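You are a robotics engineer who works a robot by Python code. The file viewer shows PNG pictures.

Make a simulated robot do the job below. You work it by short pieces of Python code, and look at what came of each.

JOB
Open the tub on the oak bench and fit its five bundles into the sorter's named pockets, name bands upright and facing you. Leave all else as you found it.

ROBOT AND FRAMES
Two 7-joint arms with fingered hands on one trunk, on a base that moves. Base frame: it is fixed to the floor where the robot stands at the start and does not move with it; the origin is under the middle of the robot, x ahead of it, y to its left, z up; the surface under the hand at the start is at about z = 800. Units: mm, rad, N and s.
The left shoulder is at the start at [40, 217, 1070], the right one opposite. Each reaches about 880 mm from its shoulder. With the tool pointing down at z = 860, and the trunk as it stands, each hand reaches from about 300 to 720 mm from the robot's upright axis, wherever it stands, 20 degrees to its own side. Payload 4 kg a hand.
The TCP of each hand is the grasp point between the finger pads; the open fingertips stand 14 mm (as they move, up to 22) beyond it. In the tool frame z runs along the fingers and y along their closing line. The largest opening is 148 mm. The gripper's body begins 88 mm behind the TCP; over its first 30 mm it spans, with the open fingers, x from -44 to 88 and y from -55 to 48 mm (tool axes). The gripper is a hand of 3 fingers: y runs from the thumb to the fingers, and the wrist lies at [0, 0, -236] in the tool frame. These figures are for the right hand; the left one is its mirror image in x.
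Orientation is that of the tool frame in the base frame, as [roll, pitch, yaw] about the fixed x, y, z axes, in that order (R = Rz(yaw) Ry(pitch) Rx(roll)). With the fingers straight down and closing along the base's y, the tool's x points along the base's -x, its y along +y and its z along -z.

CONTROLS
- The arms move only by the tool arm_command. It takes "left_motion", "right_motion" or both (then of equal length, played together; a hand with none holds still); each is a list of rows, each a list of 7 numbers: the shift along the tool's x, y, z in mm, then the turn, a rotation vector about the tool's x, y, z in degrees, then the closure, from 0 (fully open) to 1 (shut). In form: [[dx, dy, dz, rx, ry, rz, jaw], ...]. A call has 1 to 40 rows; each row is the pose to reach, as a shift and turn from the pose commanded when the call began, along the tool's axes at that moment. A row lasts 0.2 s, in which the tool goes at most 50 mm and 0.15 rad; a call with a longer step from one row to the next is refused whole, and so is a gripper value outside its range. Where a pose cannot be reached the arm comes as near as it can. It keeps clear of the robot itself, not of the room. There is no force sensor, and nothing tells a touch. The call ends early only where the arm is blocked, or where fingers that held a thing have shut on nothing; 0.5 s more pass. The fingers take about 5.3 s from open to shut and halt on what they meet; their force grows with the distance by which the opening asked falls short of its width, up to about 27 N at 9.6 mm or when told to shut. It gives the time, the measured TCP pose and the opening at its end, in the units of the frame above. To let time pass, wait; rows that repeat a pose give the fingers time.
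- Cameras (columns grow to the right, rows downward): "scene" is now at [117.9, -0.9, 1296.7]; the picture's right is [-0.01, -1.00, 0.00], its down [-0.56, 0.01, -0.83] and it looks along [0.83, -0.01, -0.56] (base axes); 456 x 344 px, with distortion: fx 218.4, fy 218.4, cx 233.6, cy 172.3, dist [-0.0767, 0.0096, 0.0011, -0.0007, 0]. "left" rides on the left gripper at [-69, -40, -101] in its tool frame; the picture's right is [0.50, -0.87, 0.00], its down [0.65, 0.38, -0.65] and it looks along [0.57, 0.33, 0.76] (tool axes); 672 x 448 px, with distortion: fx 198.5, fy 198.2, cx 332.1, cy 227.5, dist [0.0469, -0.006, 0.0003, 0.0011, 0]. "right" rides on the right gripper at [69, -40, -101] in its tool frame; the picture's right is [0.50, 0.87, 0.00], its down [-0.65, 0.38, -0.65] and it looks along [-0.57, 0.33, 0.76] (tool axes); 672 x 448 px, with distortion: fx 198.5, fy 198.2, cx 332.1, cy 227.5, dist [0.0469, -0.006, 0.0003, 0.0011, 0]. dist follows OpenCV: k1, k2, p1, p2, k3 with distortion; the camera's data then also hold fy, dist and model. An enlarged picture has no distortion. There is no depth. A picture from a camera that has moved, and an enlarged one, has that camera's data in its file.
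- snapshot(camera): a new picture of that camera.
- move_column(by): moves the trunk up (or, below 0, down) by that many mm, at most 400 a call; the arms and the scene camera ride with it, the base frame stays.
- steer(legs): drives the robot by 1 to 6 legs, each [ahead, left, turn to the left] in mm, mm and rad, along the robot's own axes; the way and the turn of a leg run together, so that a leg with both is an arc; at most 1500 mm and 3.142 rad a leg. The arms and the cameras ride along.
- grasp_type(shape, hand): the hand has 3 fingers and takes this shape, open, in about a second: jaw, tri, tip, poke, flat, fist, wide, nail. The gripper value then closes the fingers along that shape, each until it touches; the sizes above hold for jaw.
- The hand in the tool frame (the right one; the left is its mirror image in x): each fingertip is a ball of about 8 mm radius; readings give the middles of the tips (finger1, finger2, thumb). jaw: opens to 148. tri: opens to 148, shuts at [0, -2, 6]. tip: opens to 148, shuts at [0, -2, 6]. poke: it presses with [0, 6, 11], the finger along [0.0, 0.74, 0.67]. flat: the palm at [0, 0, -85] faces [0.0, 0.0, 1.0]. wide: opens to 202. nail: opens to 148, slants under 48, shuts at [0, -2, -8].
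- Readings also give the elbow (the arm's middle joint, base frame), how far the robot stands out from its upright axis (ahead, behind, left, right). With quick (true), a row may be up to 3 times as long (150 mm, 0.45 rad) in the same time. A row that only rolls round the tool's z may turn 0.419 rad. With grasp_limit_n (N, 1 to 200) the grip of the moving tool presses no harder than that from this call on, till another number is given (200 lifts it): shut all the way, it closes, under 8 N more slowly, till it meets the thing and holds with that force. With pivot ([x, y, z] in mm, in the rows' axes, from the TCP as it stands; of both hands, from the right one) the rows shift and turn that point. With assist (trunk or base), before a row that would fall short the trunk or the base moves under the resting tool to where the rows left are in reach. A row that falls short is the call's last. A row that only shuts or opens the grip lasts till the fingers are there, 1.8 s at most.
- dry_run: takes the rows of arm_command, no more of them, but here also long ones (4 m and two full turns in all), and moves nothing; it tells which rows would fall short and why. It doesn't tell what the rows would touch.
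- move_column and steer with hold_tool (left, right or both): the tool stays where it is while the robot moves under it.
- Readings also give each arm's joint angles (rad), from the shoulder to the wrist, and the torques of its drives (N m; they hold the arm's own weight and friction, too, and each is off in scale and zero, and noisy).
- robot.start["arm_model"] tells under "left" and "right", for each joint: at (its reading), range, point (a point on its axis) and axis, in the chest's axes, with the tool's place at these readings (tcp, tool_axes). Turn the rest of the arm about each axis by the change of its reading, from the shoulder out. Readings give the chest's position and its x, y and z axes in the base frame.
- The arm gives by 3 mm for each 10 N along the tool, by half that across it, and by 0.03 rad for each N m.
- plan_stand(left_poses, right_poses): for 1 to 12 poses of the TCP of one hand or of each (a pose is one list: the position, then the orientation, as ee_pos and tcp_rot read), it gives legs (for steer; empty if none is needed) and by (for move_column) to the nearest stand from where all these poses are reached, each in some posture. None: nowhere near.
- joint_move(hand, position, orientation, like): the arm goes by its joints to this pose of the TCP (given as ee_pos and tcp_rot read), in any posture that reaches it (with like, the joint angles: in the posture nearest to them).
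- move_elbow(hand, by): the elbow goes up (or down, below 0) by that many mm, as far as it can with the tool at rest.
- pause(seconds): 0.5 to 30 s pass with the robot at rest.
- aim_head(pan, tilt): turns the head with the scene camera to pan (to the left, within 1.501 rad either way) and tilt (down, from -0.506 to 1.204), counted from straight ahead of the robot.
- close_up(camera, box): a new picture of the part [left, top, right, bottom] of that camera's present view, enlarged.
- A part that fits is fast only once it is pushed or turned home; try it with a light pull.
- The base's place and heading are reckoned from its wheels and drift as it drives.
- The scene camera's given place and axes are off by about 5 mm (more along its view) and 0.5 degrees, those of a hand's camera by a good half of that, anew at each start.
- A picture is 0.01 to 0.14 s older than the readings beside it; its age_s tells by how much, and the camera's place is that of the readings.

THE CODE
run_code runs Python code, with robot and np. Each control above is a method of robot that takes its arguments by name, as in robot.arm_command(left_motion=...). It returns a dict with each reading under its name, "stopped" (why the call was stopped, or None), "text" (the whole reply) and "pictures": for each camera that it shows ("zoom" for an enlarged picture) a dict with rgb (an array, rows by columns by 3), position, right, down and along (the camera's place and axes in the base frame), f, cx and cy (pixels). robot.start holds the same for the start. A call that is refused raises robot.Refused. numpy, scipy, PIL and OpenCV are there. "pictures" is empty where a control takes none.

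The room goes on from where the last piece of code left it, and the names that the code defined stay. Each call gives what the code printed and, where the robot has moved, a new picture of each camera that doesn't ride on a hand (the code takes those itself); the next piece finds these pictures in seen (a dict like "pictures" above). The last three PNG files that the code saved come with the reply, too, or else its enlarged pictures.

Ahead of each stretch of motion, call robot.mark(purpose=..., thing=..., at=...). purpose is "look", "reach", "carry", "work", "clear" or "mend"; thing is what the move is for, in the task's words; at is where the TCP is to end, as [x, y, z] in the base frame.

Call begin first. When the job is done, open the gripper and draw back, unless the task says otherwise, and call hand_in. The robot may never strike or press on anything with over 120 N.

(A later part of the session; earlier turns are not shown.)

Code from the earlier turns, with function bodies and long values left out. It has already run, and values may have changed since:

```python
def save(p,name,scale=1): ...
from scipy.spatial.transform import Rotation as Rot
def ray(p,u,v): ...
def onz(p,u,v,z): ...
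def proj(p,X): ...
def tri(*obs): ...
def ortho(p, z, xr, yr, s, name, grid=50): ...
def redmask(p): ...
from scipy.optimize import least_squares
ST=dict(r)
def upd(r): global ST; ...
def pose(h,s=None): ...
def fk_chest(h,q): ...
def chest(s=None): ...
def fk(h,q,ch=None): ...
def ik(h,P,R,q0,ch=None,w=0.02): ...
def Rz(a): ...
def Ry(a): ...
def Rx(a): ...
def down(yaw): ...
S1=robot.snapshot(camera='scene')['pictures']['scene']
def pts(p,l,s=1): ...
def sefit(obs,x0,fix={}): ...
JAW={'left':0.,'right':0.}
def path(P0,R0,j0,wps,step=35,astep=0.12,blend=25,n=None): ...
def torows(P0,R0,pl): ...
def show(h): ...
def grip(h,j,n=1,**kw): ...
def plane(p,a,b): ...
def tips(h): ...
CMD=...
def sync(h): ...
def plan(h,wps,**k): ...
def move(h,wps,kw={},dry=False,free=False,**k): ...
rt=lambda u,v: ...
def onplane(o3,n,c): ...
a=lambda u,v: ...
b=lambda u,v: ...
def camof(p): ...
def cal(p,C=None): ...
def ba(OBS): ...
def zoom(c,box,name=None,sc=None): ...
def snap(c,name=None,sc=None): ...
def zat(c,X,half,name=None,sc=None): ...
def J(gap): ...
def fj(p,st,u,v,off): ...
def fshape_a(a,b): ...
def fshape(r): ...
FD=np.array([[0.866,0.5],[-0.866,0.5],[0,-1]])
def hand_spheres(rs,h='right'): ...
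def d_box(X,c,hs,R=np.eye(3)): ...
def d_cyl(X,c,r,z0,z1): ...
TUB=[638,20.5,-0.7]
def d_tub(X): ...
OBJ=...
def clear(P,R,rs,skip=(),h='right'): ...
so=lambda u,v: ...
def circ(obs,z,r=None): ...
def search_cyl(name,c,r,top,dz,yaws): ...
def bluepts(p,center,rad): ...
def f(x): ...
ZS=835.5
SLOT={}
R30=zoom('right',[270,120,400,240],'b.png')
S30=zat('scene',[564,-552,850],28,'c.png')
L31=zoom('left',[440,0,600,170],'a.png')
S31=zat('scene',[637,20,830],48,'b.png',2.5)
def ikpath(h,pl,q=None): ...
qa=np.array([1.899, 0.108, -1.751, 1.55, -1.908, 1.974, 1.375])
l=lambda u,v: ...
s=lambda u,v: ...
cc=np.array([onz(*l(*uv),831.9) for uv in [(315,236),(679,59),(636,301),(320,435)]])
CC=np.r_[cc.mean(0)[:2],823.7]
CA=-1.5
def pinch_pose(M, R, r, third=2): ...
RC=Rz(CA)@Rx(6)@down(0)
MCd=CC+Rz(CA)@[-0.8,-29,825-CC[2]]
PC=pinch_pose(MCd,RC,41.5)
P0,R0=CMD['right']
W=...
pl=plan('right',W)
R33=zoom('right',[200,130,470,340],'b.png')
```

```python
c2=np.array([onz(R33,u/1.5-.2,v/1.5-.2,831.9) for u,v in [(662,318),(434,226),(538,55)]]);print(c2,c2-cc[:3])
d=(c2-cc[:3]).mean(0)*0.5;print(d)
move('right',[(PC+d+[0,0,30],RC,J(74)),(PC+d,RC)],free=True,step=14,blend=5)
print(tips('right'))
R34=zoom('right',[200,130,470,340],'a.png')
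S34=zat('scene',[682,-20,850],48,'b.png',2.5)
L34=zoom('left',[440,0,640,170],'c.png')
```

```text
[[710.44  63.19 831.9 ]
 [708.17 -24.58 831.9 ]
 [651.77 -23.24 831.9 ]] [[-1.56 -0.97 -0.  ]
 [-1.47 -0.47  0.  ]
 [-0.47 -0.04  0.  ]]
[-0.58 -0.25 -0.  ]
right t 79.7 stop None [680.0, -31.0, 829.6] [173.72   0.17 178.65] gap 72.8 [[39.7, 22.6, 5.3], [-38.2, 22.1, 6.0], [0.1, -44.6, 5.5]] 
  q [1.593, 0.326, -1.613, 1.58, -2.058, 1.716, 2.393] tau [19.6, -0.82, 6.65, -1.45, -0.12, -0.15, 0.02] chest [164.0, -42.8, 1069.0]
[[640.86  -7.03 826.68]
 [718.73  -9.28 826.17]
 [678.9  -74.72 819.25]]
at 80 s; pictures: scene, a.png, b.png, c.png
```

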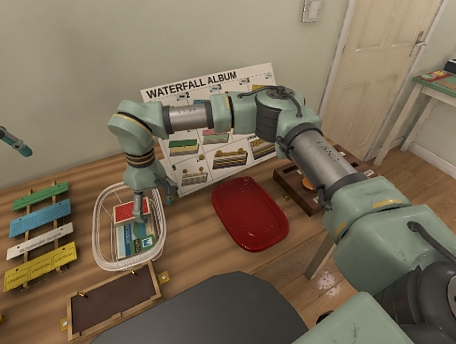

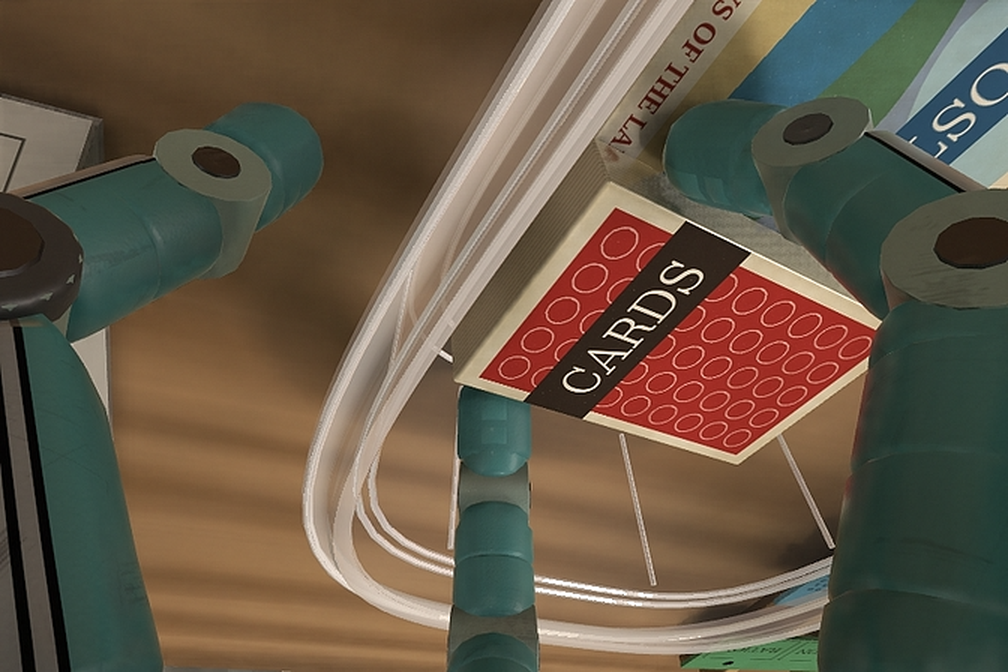

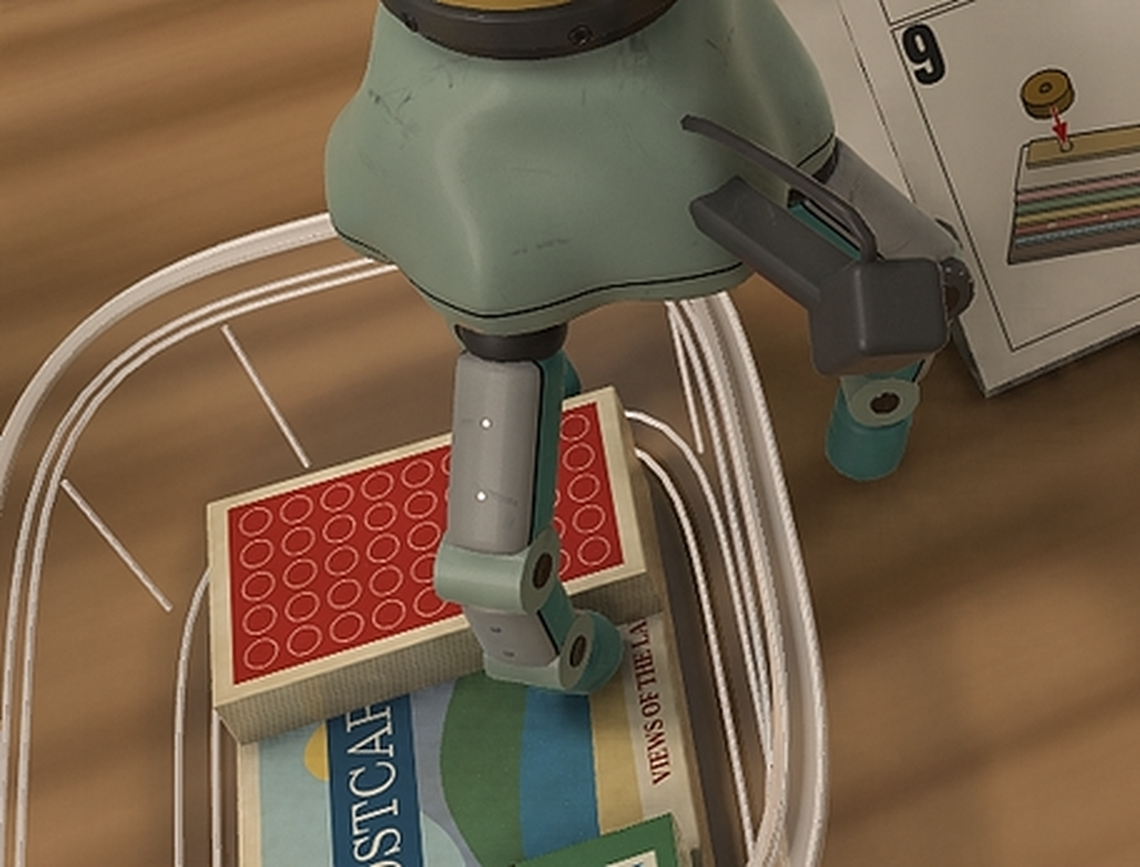

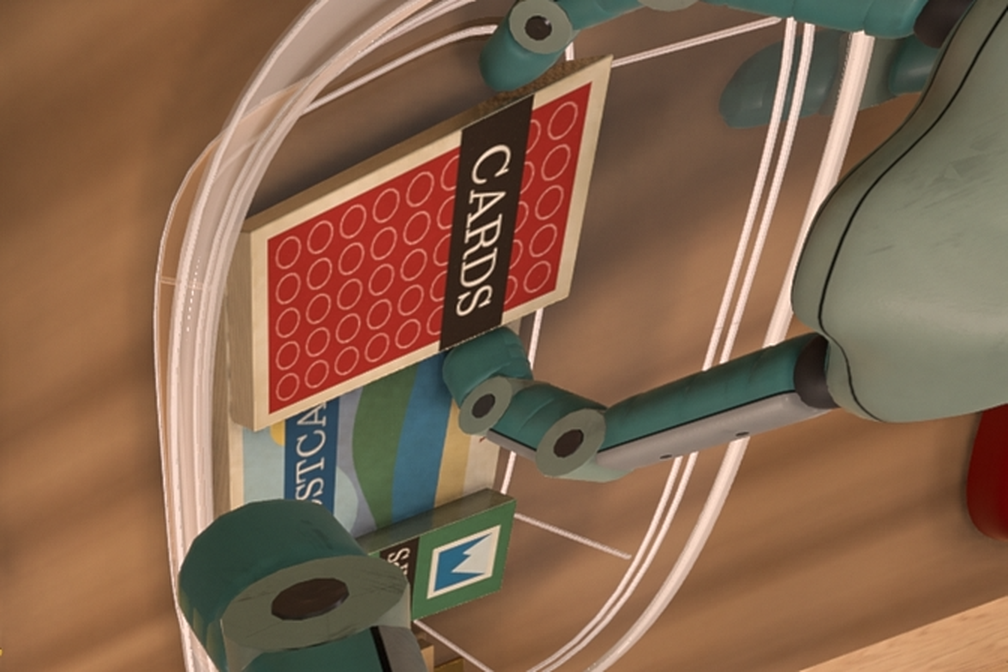

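```python
P,R=CMD['right']
rows=torows(P,R,[(P+[0,0.5,-1.5],R,J(71)),(P+[0,0.5,-1.5],R,J(61))])
upd(robot.arm_command(right_motion=rows,grasp_limit_n=4));CMD['right']=(P+[0,0.5,-1.5],R);JAW['right']=J(61);show('right')
print(tips('right'))
R35=zoom('right',[200,130,470,340],'a.png')
S35=zat('scene',[682,-20,850],48,'b.png',2.5)
```

```text
right t 81.0 stop None [679.9, -29.7, 829.2] [173.61  -0.34 178.65] gap 63.4 [[37.7, 20.9, 5.9], [-33.8, 19.0, 6.4], [0.0, -37.2, 4.4]] 
  q [1.588, 0.325, -1.609, 1.569, -2.051, 1.716, 2.384] tau [18.84, 0.32, 5.23, -1.64, -0.49, -0.08, -0.07] chest [165.6, -41.4, 1068.5]
[[642.7   -7.39 825.89]
 [714.13 -10.91 824.75]
 [678.99 -66.17 820.68]]
at 81 s; pictures: scene, a.png, b.png
```

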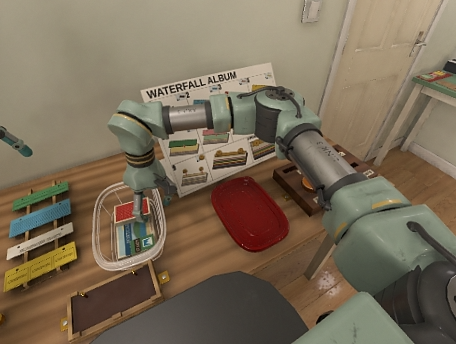

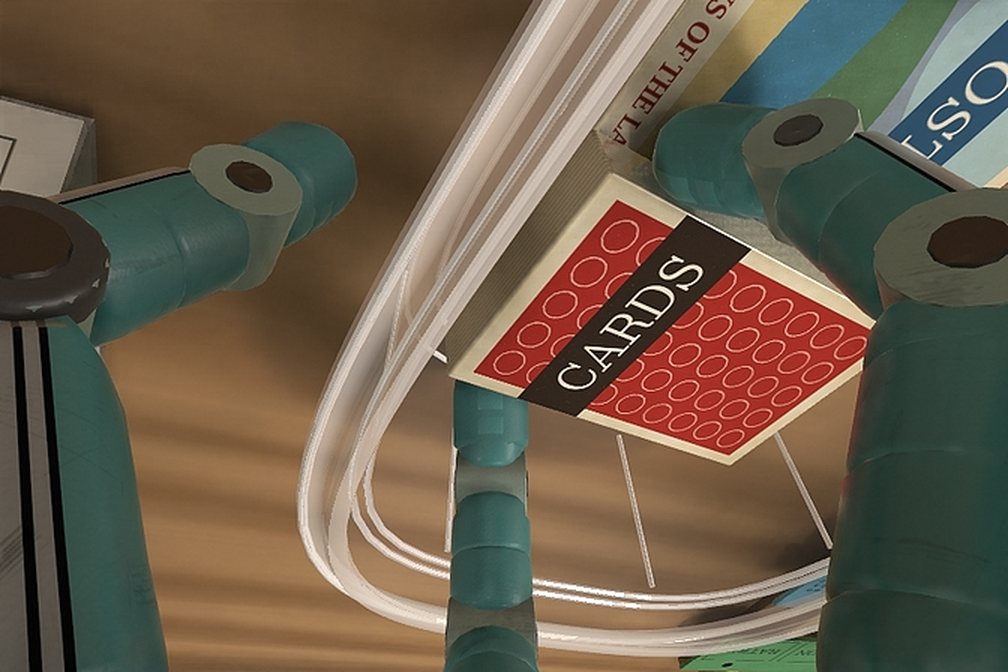

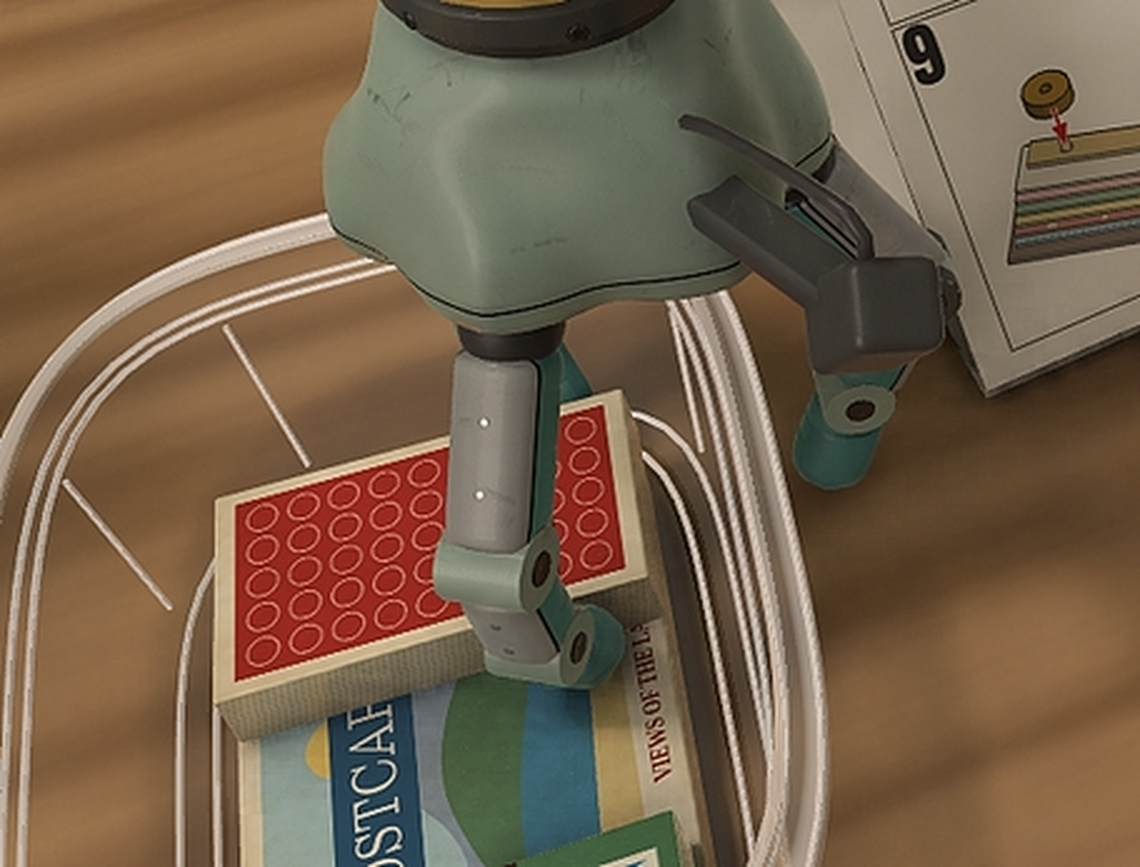

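```python
robot.mark(purpose='carry',thing="the cards bundle",at=[650,-619,885])
P,R=CMD['right']
move('right',[(P+[0,0,4],R),(P+[-2,-3,28],R)],step=4.5,blend=1)
print(tips('right'))
R36=zoom('right',[200,130,470,340],'a.png')
S36=zat('scene',[682,-5,850],48,'b.png',2.5)
```

```text
right t 83.5 stop None [679.7, -34.4, 853.9] [173.95   0.11 178.48] gap 61.8 [[34.3, 20.8, 6.0], [-33.8, 19.0, 6.4], [-0.7, -37.4, 5.4]] 
  q [1.639, 0.335, -1.599, 1.59, -2.032, 1.754, 2.379] tau [20.97, -0.67, 7.0, -1.19, 0.14, -0.02, -0.04] chest [165.8, -42.7, 1069.2]
[[645.99 -12.18 850.06]
 [714.02 -15.74 849.61]
 [679.44 -71.03 844.59]]
at 84 s; pictures: scene, a.png, b.png
```

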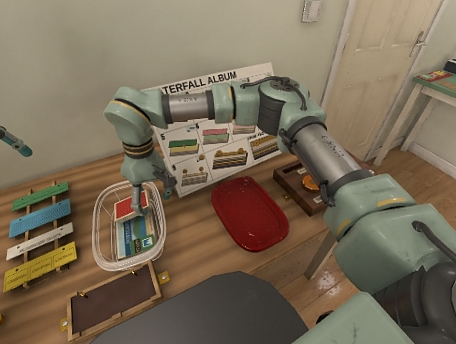

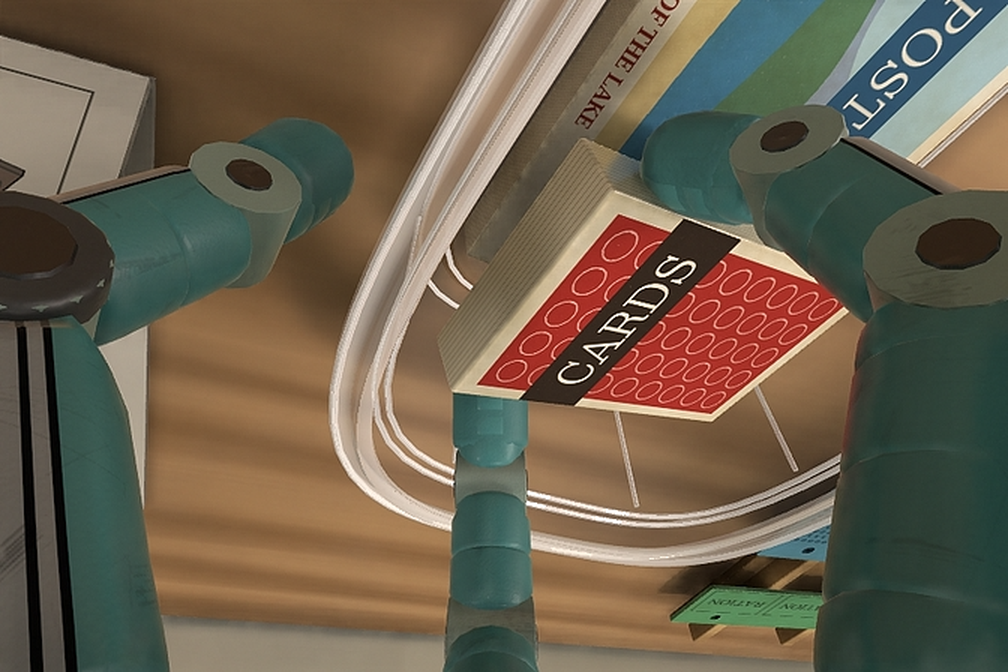

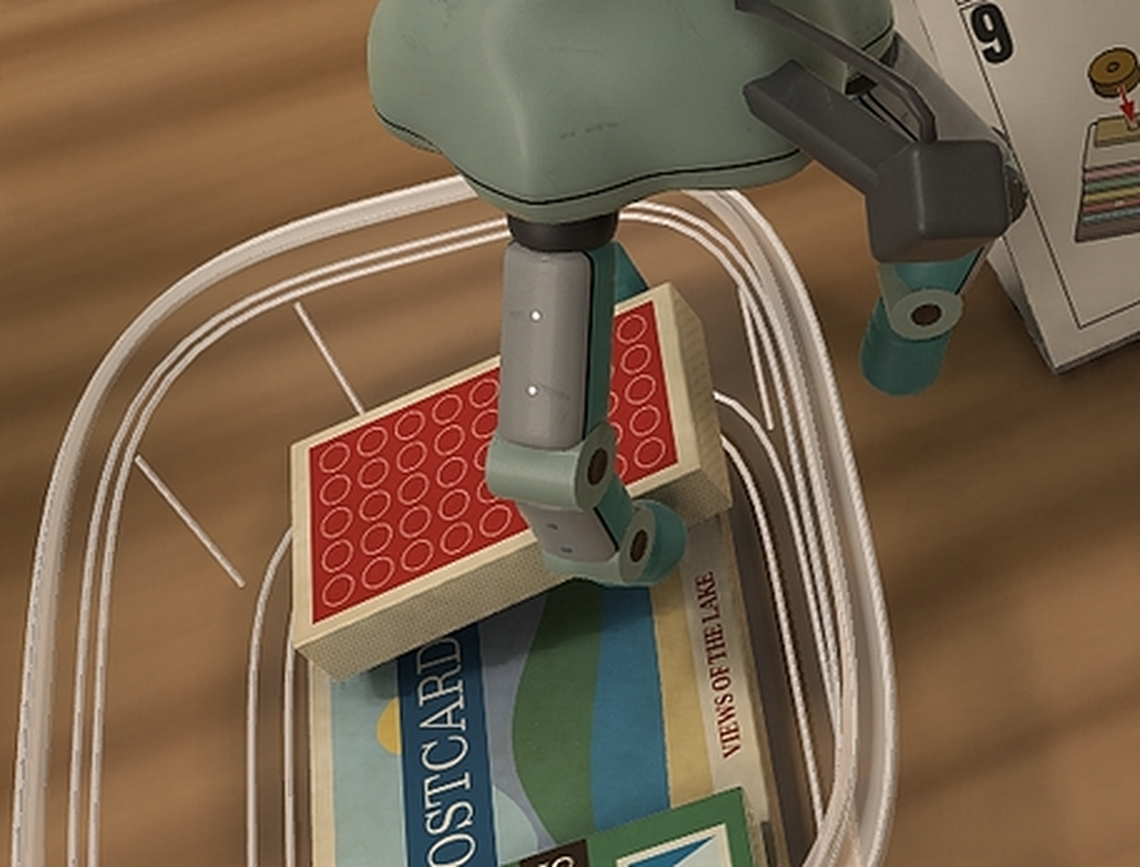

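```python
P,R=CMD['right']
move('right',[(P+[-3,0,38],R),(P+[-8,12,62],R)],step=7,blend=5)
print(tips('right'))
R37=zoom('right',[200,130,470,340],'a.png')
S37=zat('scene',[675,5,880],48,'b.png',2.5)
L37=zat('left',[675,5,880],90,'c.png')
```

```text
right t 86.3 stop None [671.4, -23.3, 917.9] [173.89   0.11 178.65] gap 60.9 [[34.5, 18.6, 5.6], [-33.8, 19.0, 6.4], [-0.7, -37.4, 5.4]] 
  q [1.751, 0.304, -1.564, 1.567, -1.969, 1.847, 2.353] tau [21.26, -0.41, 7.2, -1.77, 0.2, 0.01, -0.07] chest [165.8, -42.5, 1069.2]
[[637.37  -3.4  914.24]
 [705.66  -4.53 913.63]
 [671.25 -59.92 908.55]]
at 86 s; pictures: scene, a.png, b.png, c.png
```

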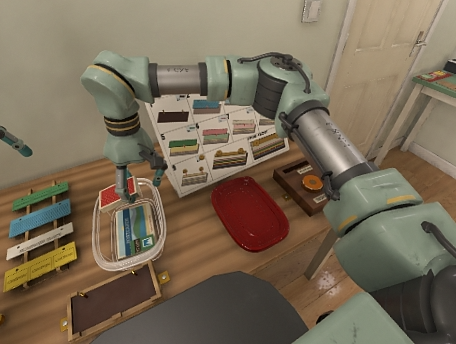

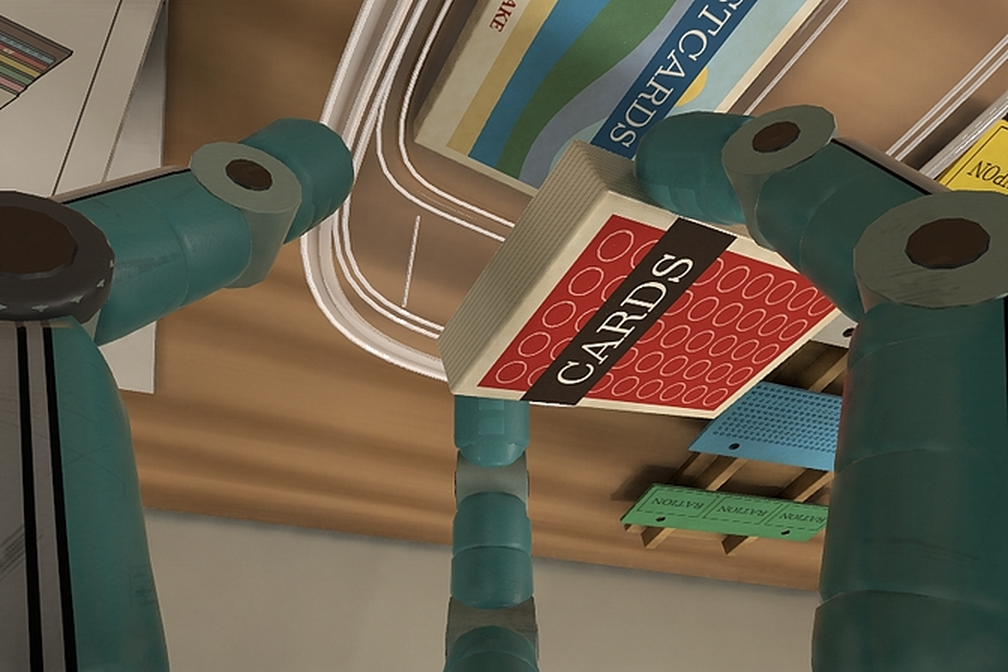

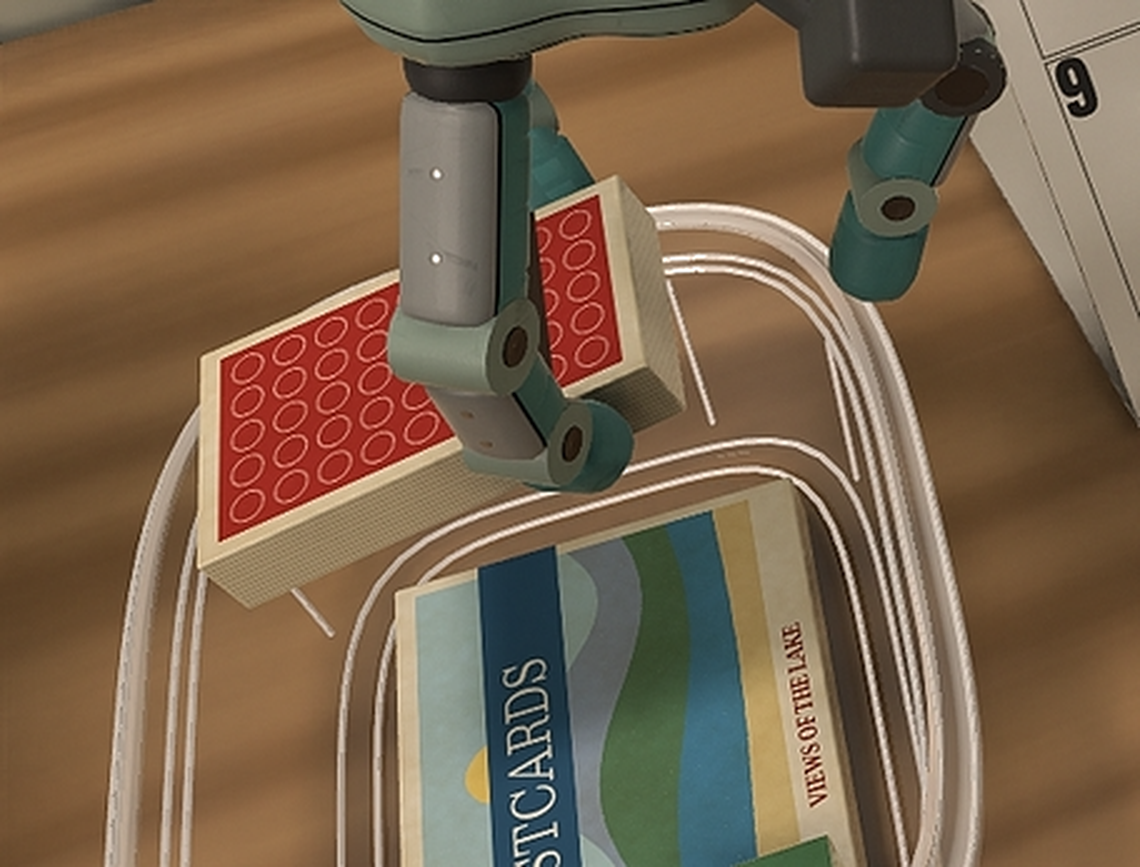

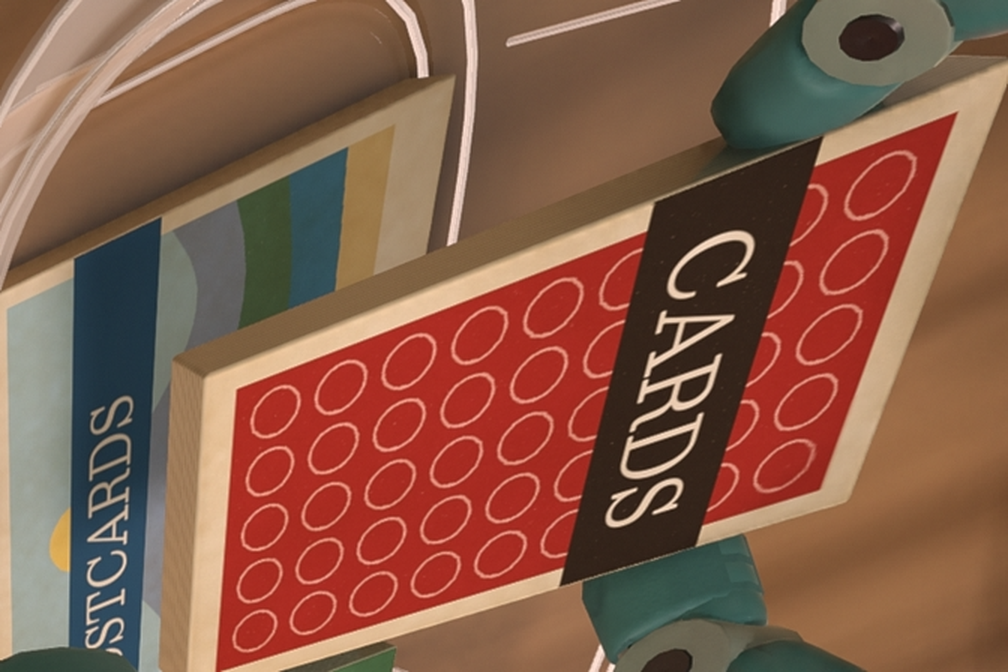

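```python
robot.mark(purpose='work',thing="the cards bundle",at=[671,-23,918])
grip('right',JAW['right'],n=3,grasp_limit_n=2.5)
R38=zoom('right',[200,130,470,340],'a.png')
S38=zat('scene',[675,5,880],48,'b.png',2.5)
```

```text
right t 87.1 stop None [671.6, -23.4, 918.0] [173.95   0.11 178.36] gap 60.9 [[34.5, 18.6, 5.6], [-33.8, 19.0, 6.4], [-0.7, -37.4, 5.4]] 
  q [1.751, 0.304, -1.564, 1.567, -1.969, 1.847, 2.353] tau [20.29, 0.42, 7.06, -1.69, 0.08, -0.03, 0.0] chest [165.8, -42.6, 1069.2]
at 87 s; pictures: scene, a.png, b.png
```

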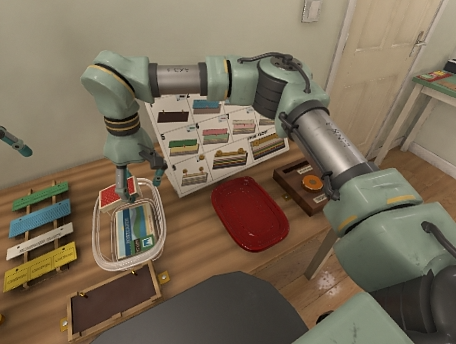

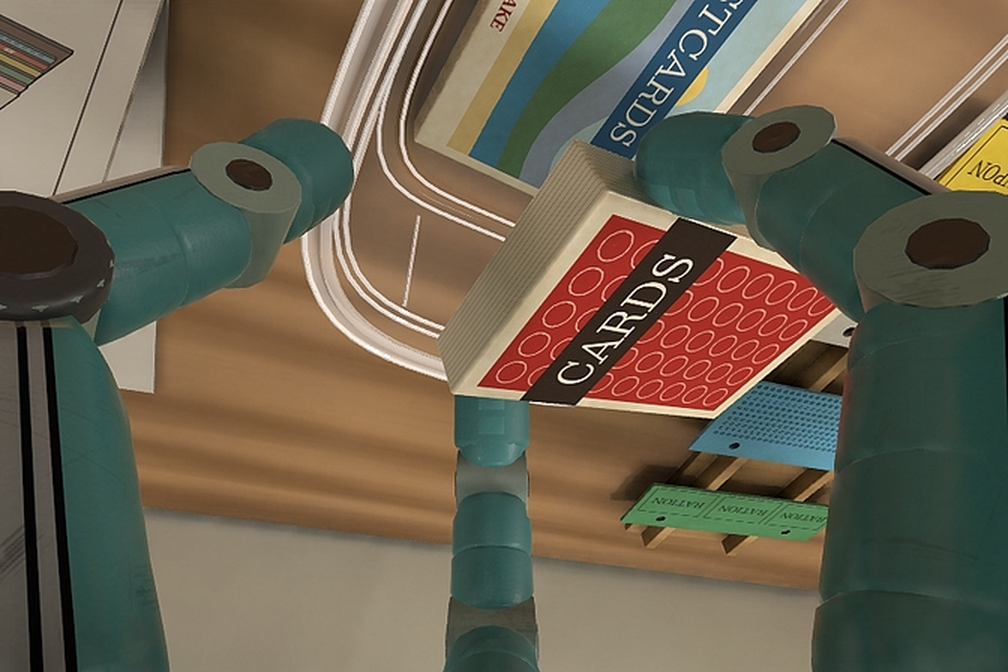

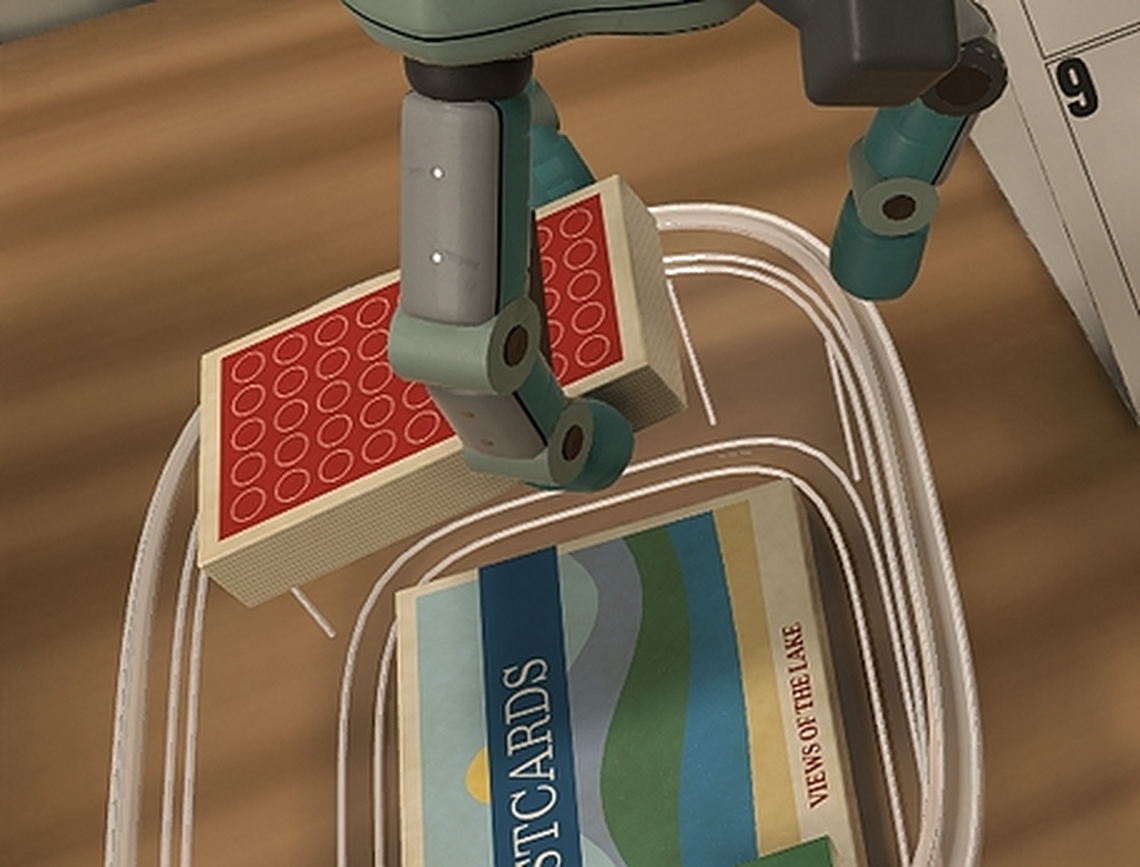

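```python
# object frame: x = face normal reversed (points to back), y = left as read, z = up; origin top-centre of box
def fitpose(obs,x0,offs=True):
    cams=[]
    for p,_,_,_ in obs:
        if not any(p is c for c in cams): cams.append(p)
    def f(x):
        Ro=Rot.from_rotvec(x[3:6]).as_matrix();out=[]
        for p,u,v,X in obs:
            k=[p is c for c in cams].index(True);off=x[3+3*k:6+3*k] if k else 0
            W_=x[:3]+Ro@np.array(X,float)+off;o,d=ray(p,u,v);e=(W_-o)-d*((W_-o)@d);out+=list(e)
        return np.r_[out,x[6:]*0.15]
    s_=least_squares(f,np.r_[x0[0],Rot.from_matrix(x0[1]).as_rotvec(),np.zeros(3*len(cams)-3)])
    print('rms',np.sqrt(np.mean(s_.fun**2)*3),'offs',s_.x[6:],np.linalg.norm(s_.fun[:3*len(obs)].reshape(-1,3),axis=1))
    return s_.x[:3],Rot.from_rotvec(s_.x[3:6]).as_matrix()
def ob(p,sc,l): return [(p,(u+.5)/sc-.5,(v+.5)/sc-.5,X) for u,v,X in l]
w,hh,t=28.7,88.5,8.1; rw,r0,r1=25.1,4.3,84.3
TLf,TRf,BLf,BRf,TLb,TRb,BLb,BRb=[(-t,w,0),(-t,-w,0),(-t,w,-hh),(-t,-w,-hh),(t,w,0),(t,-w,0),(t,w,-hh),(t,-w,-hh)]
rTL,rTR,rBL,rBR=[(-t,rw,-r0),(-t,-rw,-r0),(-t,rw,-r1),(-t,-rw,-r1)]
obs=ob(R38,1.5,[(476,385,rTL),(612,214,rTR),(713,411,rBL),(451,394,TLf),(604,186,TRf),(575,138,TRb),(717,418,BLf)])\
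 +ob(S38,2.5,[(600,193,rTL),(624,360,rTR),(221,359,rBL),(220,541,rBR),(202,355,BLf),(199,563,BRf),(250,607,BRb),(687,408,TRb),(616,175,TLf)])\
 +ob(L37,1.5,[(958,112,rTL),(822,490,rTR),(237,389,rBL),(204,378,BLf),(173,358,BLb),(849,502,TRf)])
R0o=Rx(-18)@np.array([[0,1,0],[0,0,-1],[-1,0,0.]])
Po,Ro=fitpose(obs,([672,-18,918],R0o));print(Po,Ro)
P,R=pose('right');INH=(R.T@(Po-P),R.T@Ro);print(INH,(tips('right')-Po)@Ro)
SA=4.2
def tool_for(Po,Ro,inh):
    R=Ro@inh[1].T;return Po-R@inh[0],R
def slotpose(name,zbot,h,inh): return tool_for(np.r_[SLOT[name][:2],zbot+h],Rz(SA),inh)
OBJ.pop('cards')
OBJ.update(sorter=lambda X:d_box(X,[582.5,-538.5,817.7],[85,140,17.8],Rz(SA)),tick=lambda X:d_cyl(X,[556,-454.5],27.5,823,849.5),milk=lambda X:d_cyl(X,[562.6,-552],20.5,823,850.5))
for zb in (850,806):
    Pf,Rf=slotpose('cards',zb,hh,INH);print(Pf,Rf[:,2],clear(Pf,Rf,[40,40,30]),'palm',Pf+Rf@[0,48,-90],'cam',Pf+Rf@[69,-40,-101])
Pf,Rf=slotpose('cards',850,hh,INH);Pe,_=slotpose('cards',806,hh,INH)
def slerp(A,B,t): return A@Rot.from_rotvec(Rot.from_matrix(A.T@B).as_rotvec()*t).as_matrix()
W=[([635,-130,965],slerp(R,Rf,0.12)),([630,-420,975],slerp(R,Rf,0.6)),(Pf+[-5,15,25],Rf),(Pf,Rf)]
pl=move('right',W+[(Pe,Rf)],dry=True);print(ikpath('right',pl))
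```

```text
rms 0.3197108963432421 offs [ 0.68  0.98 -0.57 -0.08  0.3  -0.94] [0.09 0.28 0.35 0.31 0.75 0.58 0.57 0.24 0.27 0.16 0.18 0.07 0.27 0.32
 0.34 0.32 0.17 0.12 0.15 0.35 0.22 0.17]
[672.06 -19.09 915.78] [[ 0.    1.   -0.01]
 [-0.2  -0.01 -0.98]
 [-0.98  0.    0.2 ]]
(array([-0.34,  4.06,  2.66]), array([[-0.01, -1.  , -0.02],
       [-0.31,  0.02, -0.95],
       [ 0.95, -0.  , -0.31]])) [[ -1.86 -34.57 -15.33]
 [ -0.81  33.72 -14.8 ]
 [ 15.3   -0.38  38.63]]
[ 648.8  -619.64  943.17] [ 0.95  0.07 -0.31] {'tub': 109.6, 'stamps': 550.1, 'post': 550.1, 'sorter': 76.1, 'tick': 111.8, 'milk': 68.9} palm [ 548.63 -626.09  925.04] cam [ 569.81 -695.28 1011.01]
[ 648.8  -619.64  899.17] [ 0.95  0.07 -0.31] {'tub': 65.6, 'stamps': 544.1, 'post': 542.9, 'sorter': 32.1, 'tick': 89.1, 'milk': 26.5} palm [ 548.63 -626.09  881.04] cam [ 569.81 -695.28  967.01]
23 every row is in reach
right fingertips at the last pose, as now bent (base frame): [[655.0, -655.0, 879.0], [650.0, -587.0, 880.0], [670.0, -621.0, 934.0]]
(array([ 2.33,  2.04, -2.27,  1.83, -1.74,  0.47, -0.37]), array([0.02, 0.01, 0.07]), array([ 148.69, -598.31,  957.08]))
at 87 s; pictures: scene
```

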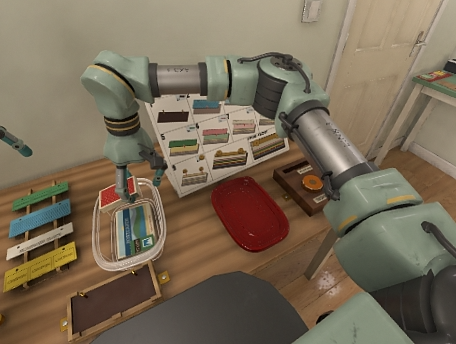

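```python
robot.mark(purpose='carry',thing="the cards bundle",at=list(map(float,Pe)))
JAW['right']=J(55)
move('right',W,free=True,kw=dict(grasp_limit_n=9))
R39=snap('right','a.png')
R40=zoom('right',[250,150,490,330],'b.png')
S39=snap('scene','c.png')
```

```text
right t 93.0 stop None [654.4, -620.3, 943.5] [-107.77    1.03  -86.12] gap 57.1 [[33.6, 18.2, 6.3], [-33.9, 18.4, 7.0], [0.6, -35.1, 5.7]] 
  q [2.265, 2.004, -2.11, 1.873, -1.792, 0.572, -0.288] tau [2.0, -12.07, 7.59, 0.96, 0.09, -0.94, 0.0] chest [164.0, -45.3, 1069.5]
at 93 s; pictures: scene, a.png, b.png, c.png
```

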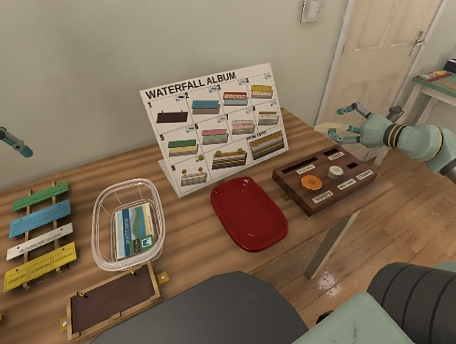

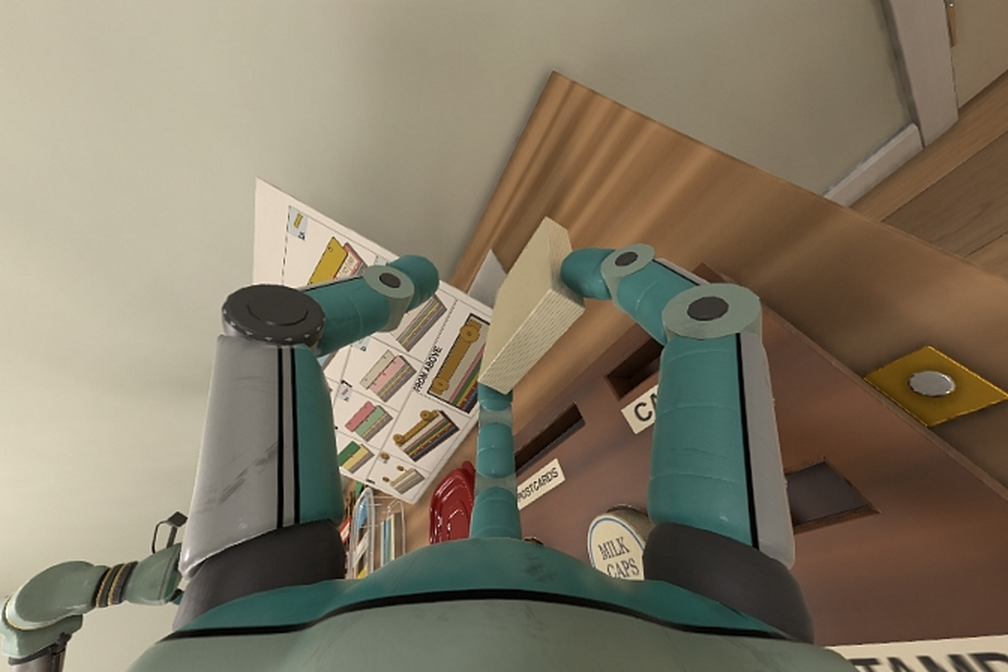

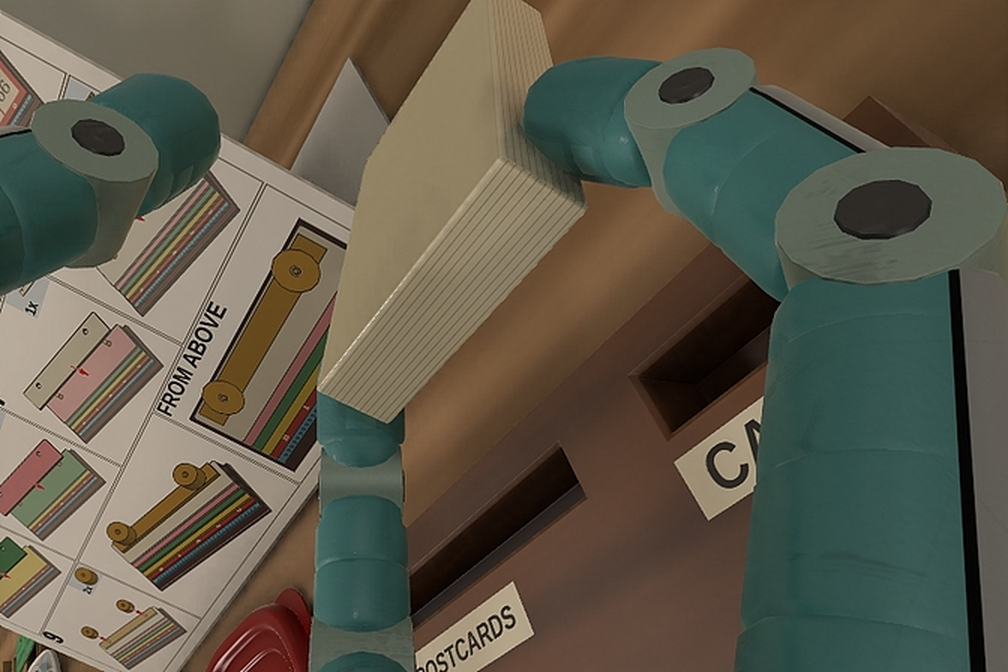

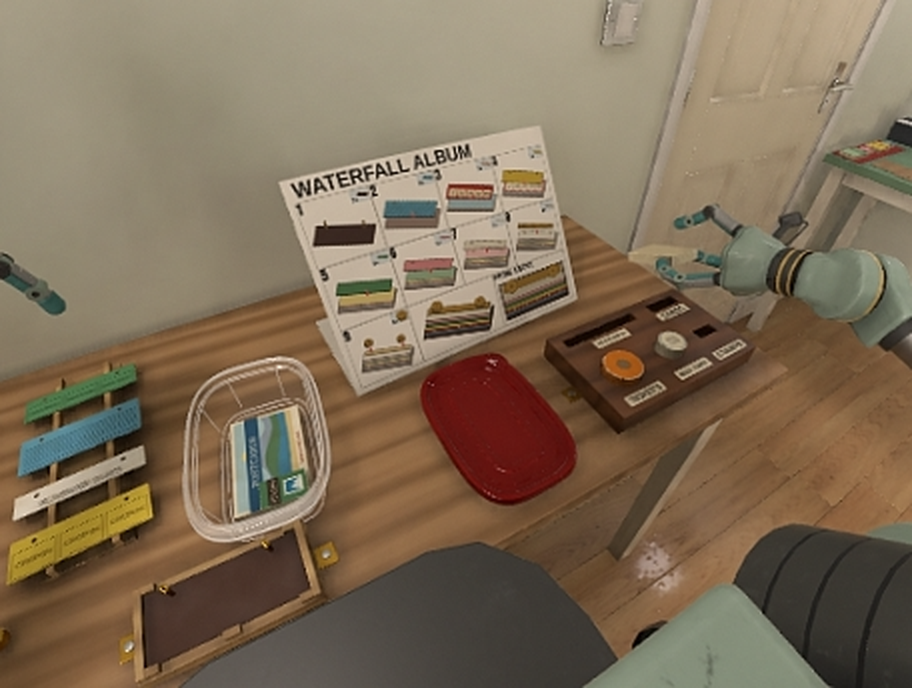

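```python
R41=zoom('right',[280,135,440,270],'a.png')
S41=zoom('scene',[308,100,378,153],'b.png',2.5)
S42=zat('scene',[637,20,830],48,'c.png',2.5)
print([onz(S39,u/2,v/2,800) for u,v in [(358,396),(577,301)]],[onz(cal(S1),u/2,v/2,800) for u,v in [(535,389),(802,375)]])
```

```text
[array([ 698.67, -106.77,  800.  ]), array([ 753.14, -523.33,  800.  ])] [array([ 697.34, -104.94,  800.  ]), array([ 752.56, -527.04,  800.  ])]
at 93 s; pictures: a.png, b.png, c.png
```

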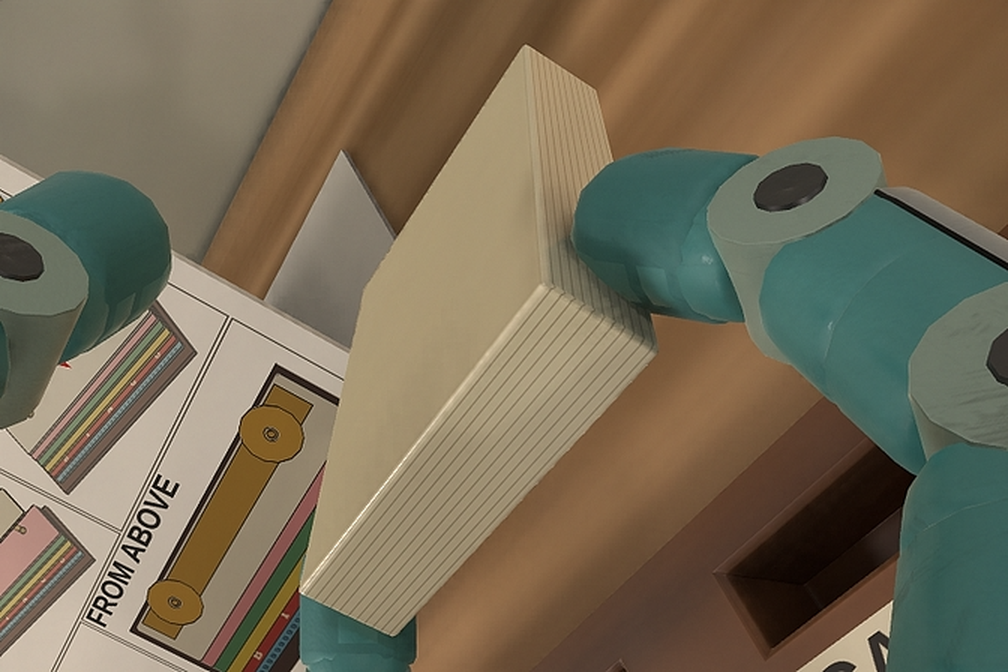

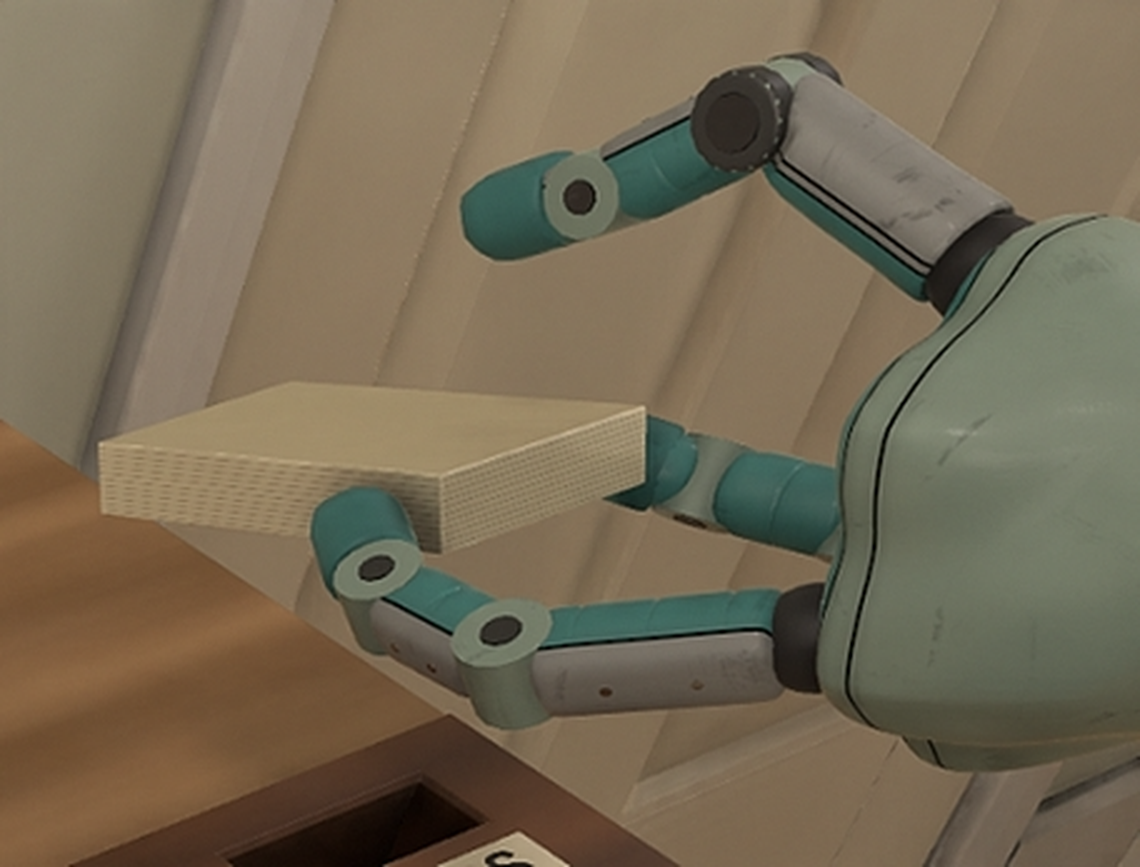

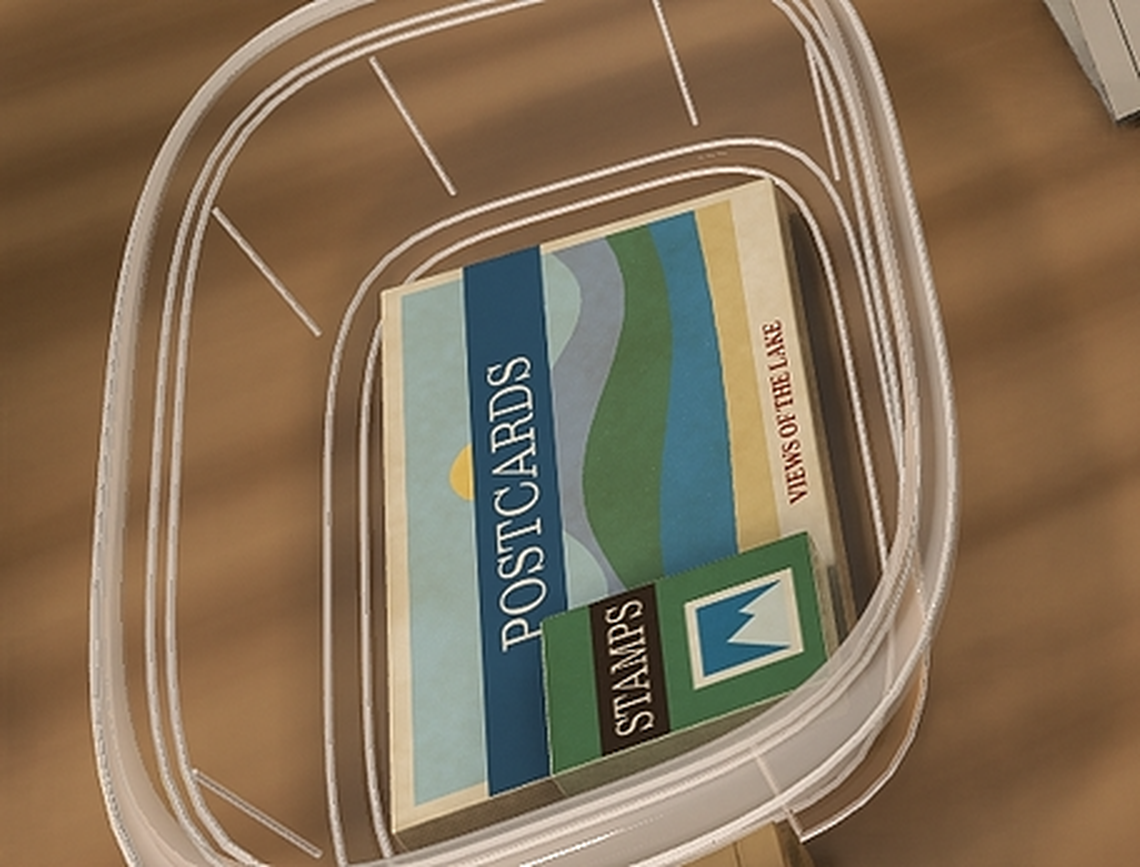

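```python
obs=ob(R41,1.5,[(526,44,BRb),(597,90,BRf),(546,284,TRb),(657,351,TRf),(300,590,TLb),(391,637,TLf),(364,287,BLb)])\
 +ob(S41,2.5,[(99,443,BLb),(101,512,BLf),(441,476,TLb),(441,555,TLf),(646,405,TRb),(646,484,TRf),(292,381,BRb)])
Po,Ro=fitpose(obs,([635,-620,925],Ry(-95)));print(Po,Ro)
P,R=pose('right');INH=(R.T@(Po-P),R.T@Ro);print(INH,(tips('right')-Po)@Ro)
print('slot',[onz(R40,u/1.5,v/1.5,ZS-1.5) for u,v in [(637,375),(672,432),(560,444),(580,484)]])
Pf,Rf=slotpose('cards',850,hh,INH);Pe,_=slotpose('cards',806,hh,INH);print(Pf,Rf[:,2])
pl=move('right',[(Pf,Rf),(Pe,Rf)],dry=True,free=True);print(ikpath('right',pl))
```

```text
rms 0.39902410462191773 offs [-0.57 -0.47  0.11] [0.4  0.38 0.44 0.63 0.38 0.72 0.31 0.29 0.65 0.4  0.14 0.05 0.18 0.1 ]
[ 642.29 -618.98  932.09] [[ 0.41 -0.06 -0.91]
 [ 0.01  1.   -0.06]
 [ 0.91  0.01  0.41]]
(array([-1.93, 14.56, -7.93]), array([[-0.  , -1.  , -0.01],
       [-0.99,  0.  , -0.11],
       [ 0.11,  0.01, -0.99]])) [[ -2.15 -35.36 -14.95]
 [ -2.14  32.15 -14.89]
 [ 50.84  -2.54  -8.22]]
slot [array([ 658.88, -588.42,  834.  ]), array([ 640.5 , -589.89,  834.  ]), array([ 655.72, -554.56,  834.  ]), array([ 642.3 , -555.66,  834.  ])]
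[ 665.49 -619.9   932.17] [ 0.11  0.02 -0.99]
13 every row is in reach
right fingertips at the last pose, as now bent (base frame): [[648.0, -653.0, 880.0], [643.0, -586.0, 880.0], [698.0, -616.0, 886.0]]
(array([ 2.  ,  1.28, -2.01,  1.22, -1.99,  1.79, -0.64]), array([0.  , 0.  , 0.46]), array([ 363.16, -591.15, 1112.82]))
at 93 s; pictures: scene
```

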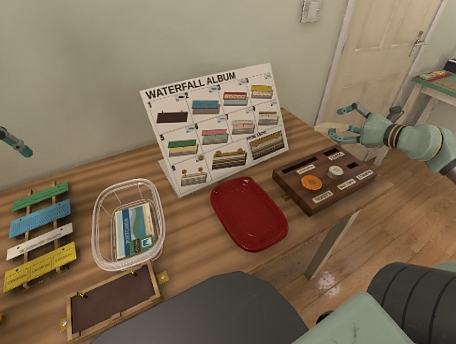

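```python
robot.mark(purpose='mend',thing="the cards bundle",at=list(map(float,Pf)))
move('right',[(Pf,Rf)],free=True)
R43=snap('right','c.png')
R44=zoom('right',[280,135,440,270],'a.png')
S44=zat('scene',[650,-619,885],30,'b.png',2.5)
```

```text
right t 96.1 stop None [663.2, -617.5, 932.9] [-173.72    0.74  -85.83] gap 56.8 [[32.5, 19.0, 5.5], [-33.9, 18.4, 7.0], [0.6, -35.1, 5.7]] 
  q [2.066, 1.29, -1.918, 1.232, -2.124, 1.988, -0.73] tau [12.54, -9.91, 6.93, -0.85, 0.04, -0.11, 0.01] chest [164.2, -44.0, 1068.5]
at 96 s; pictures: scene, c.png, a.png, b.png
```

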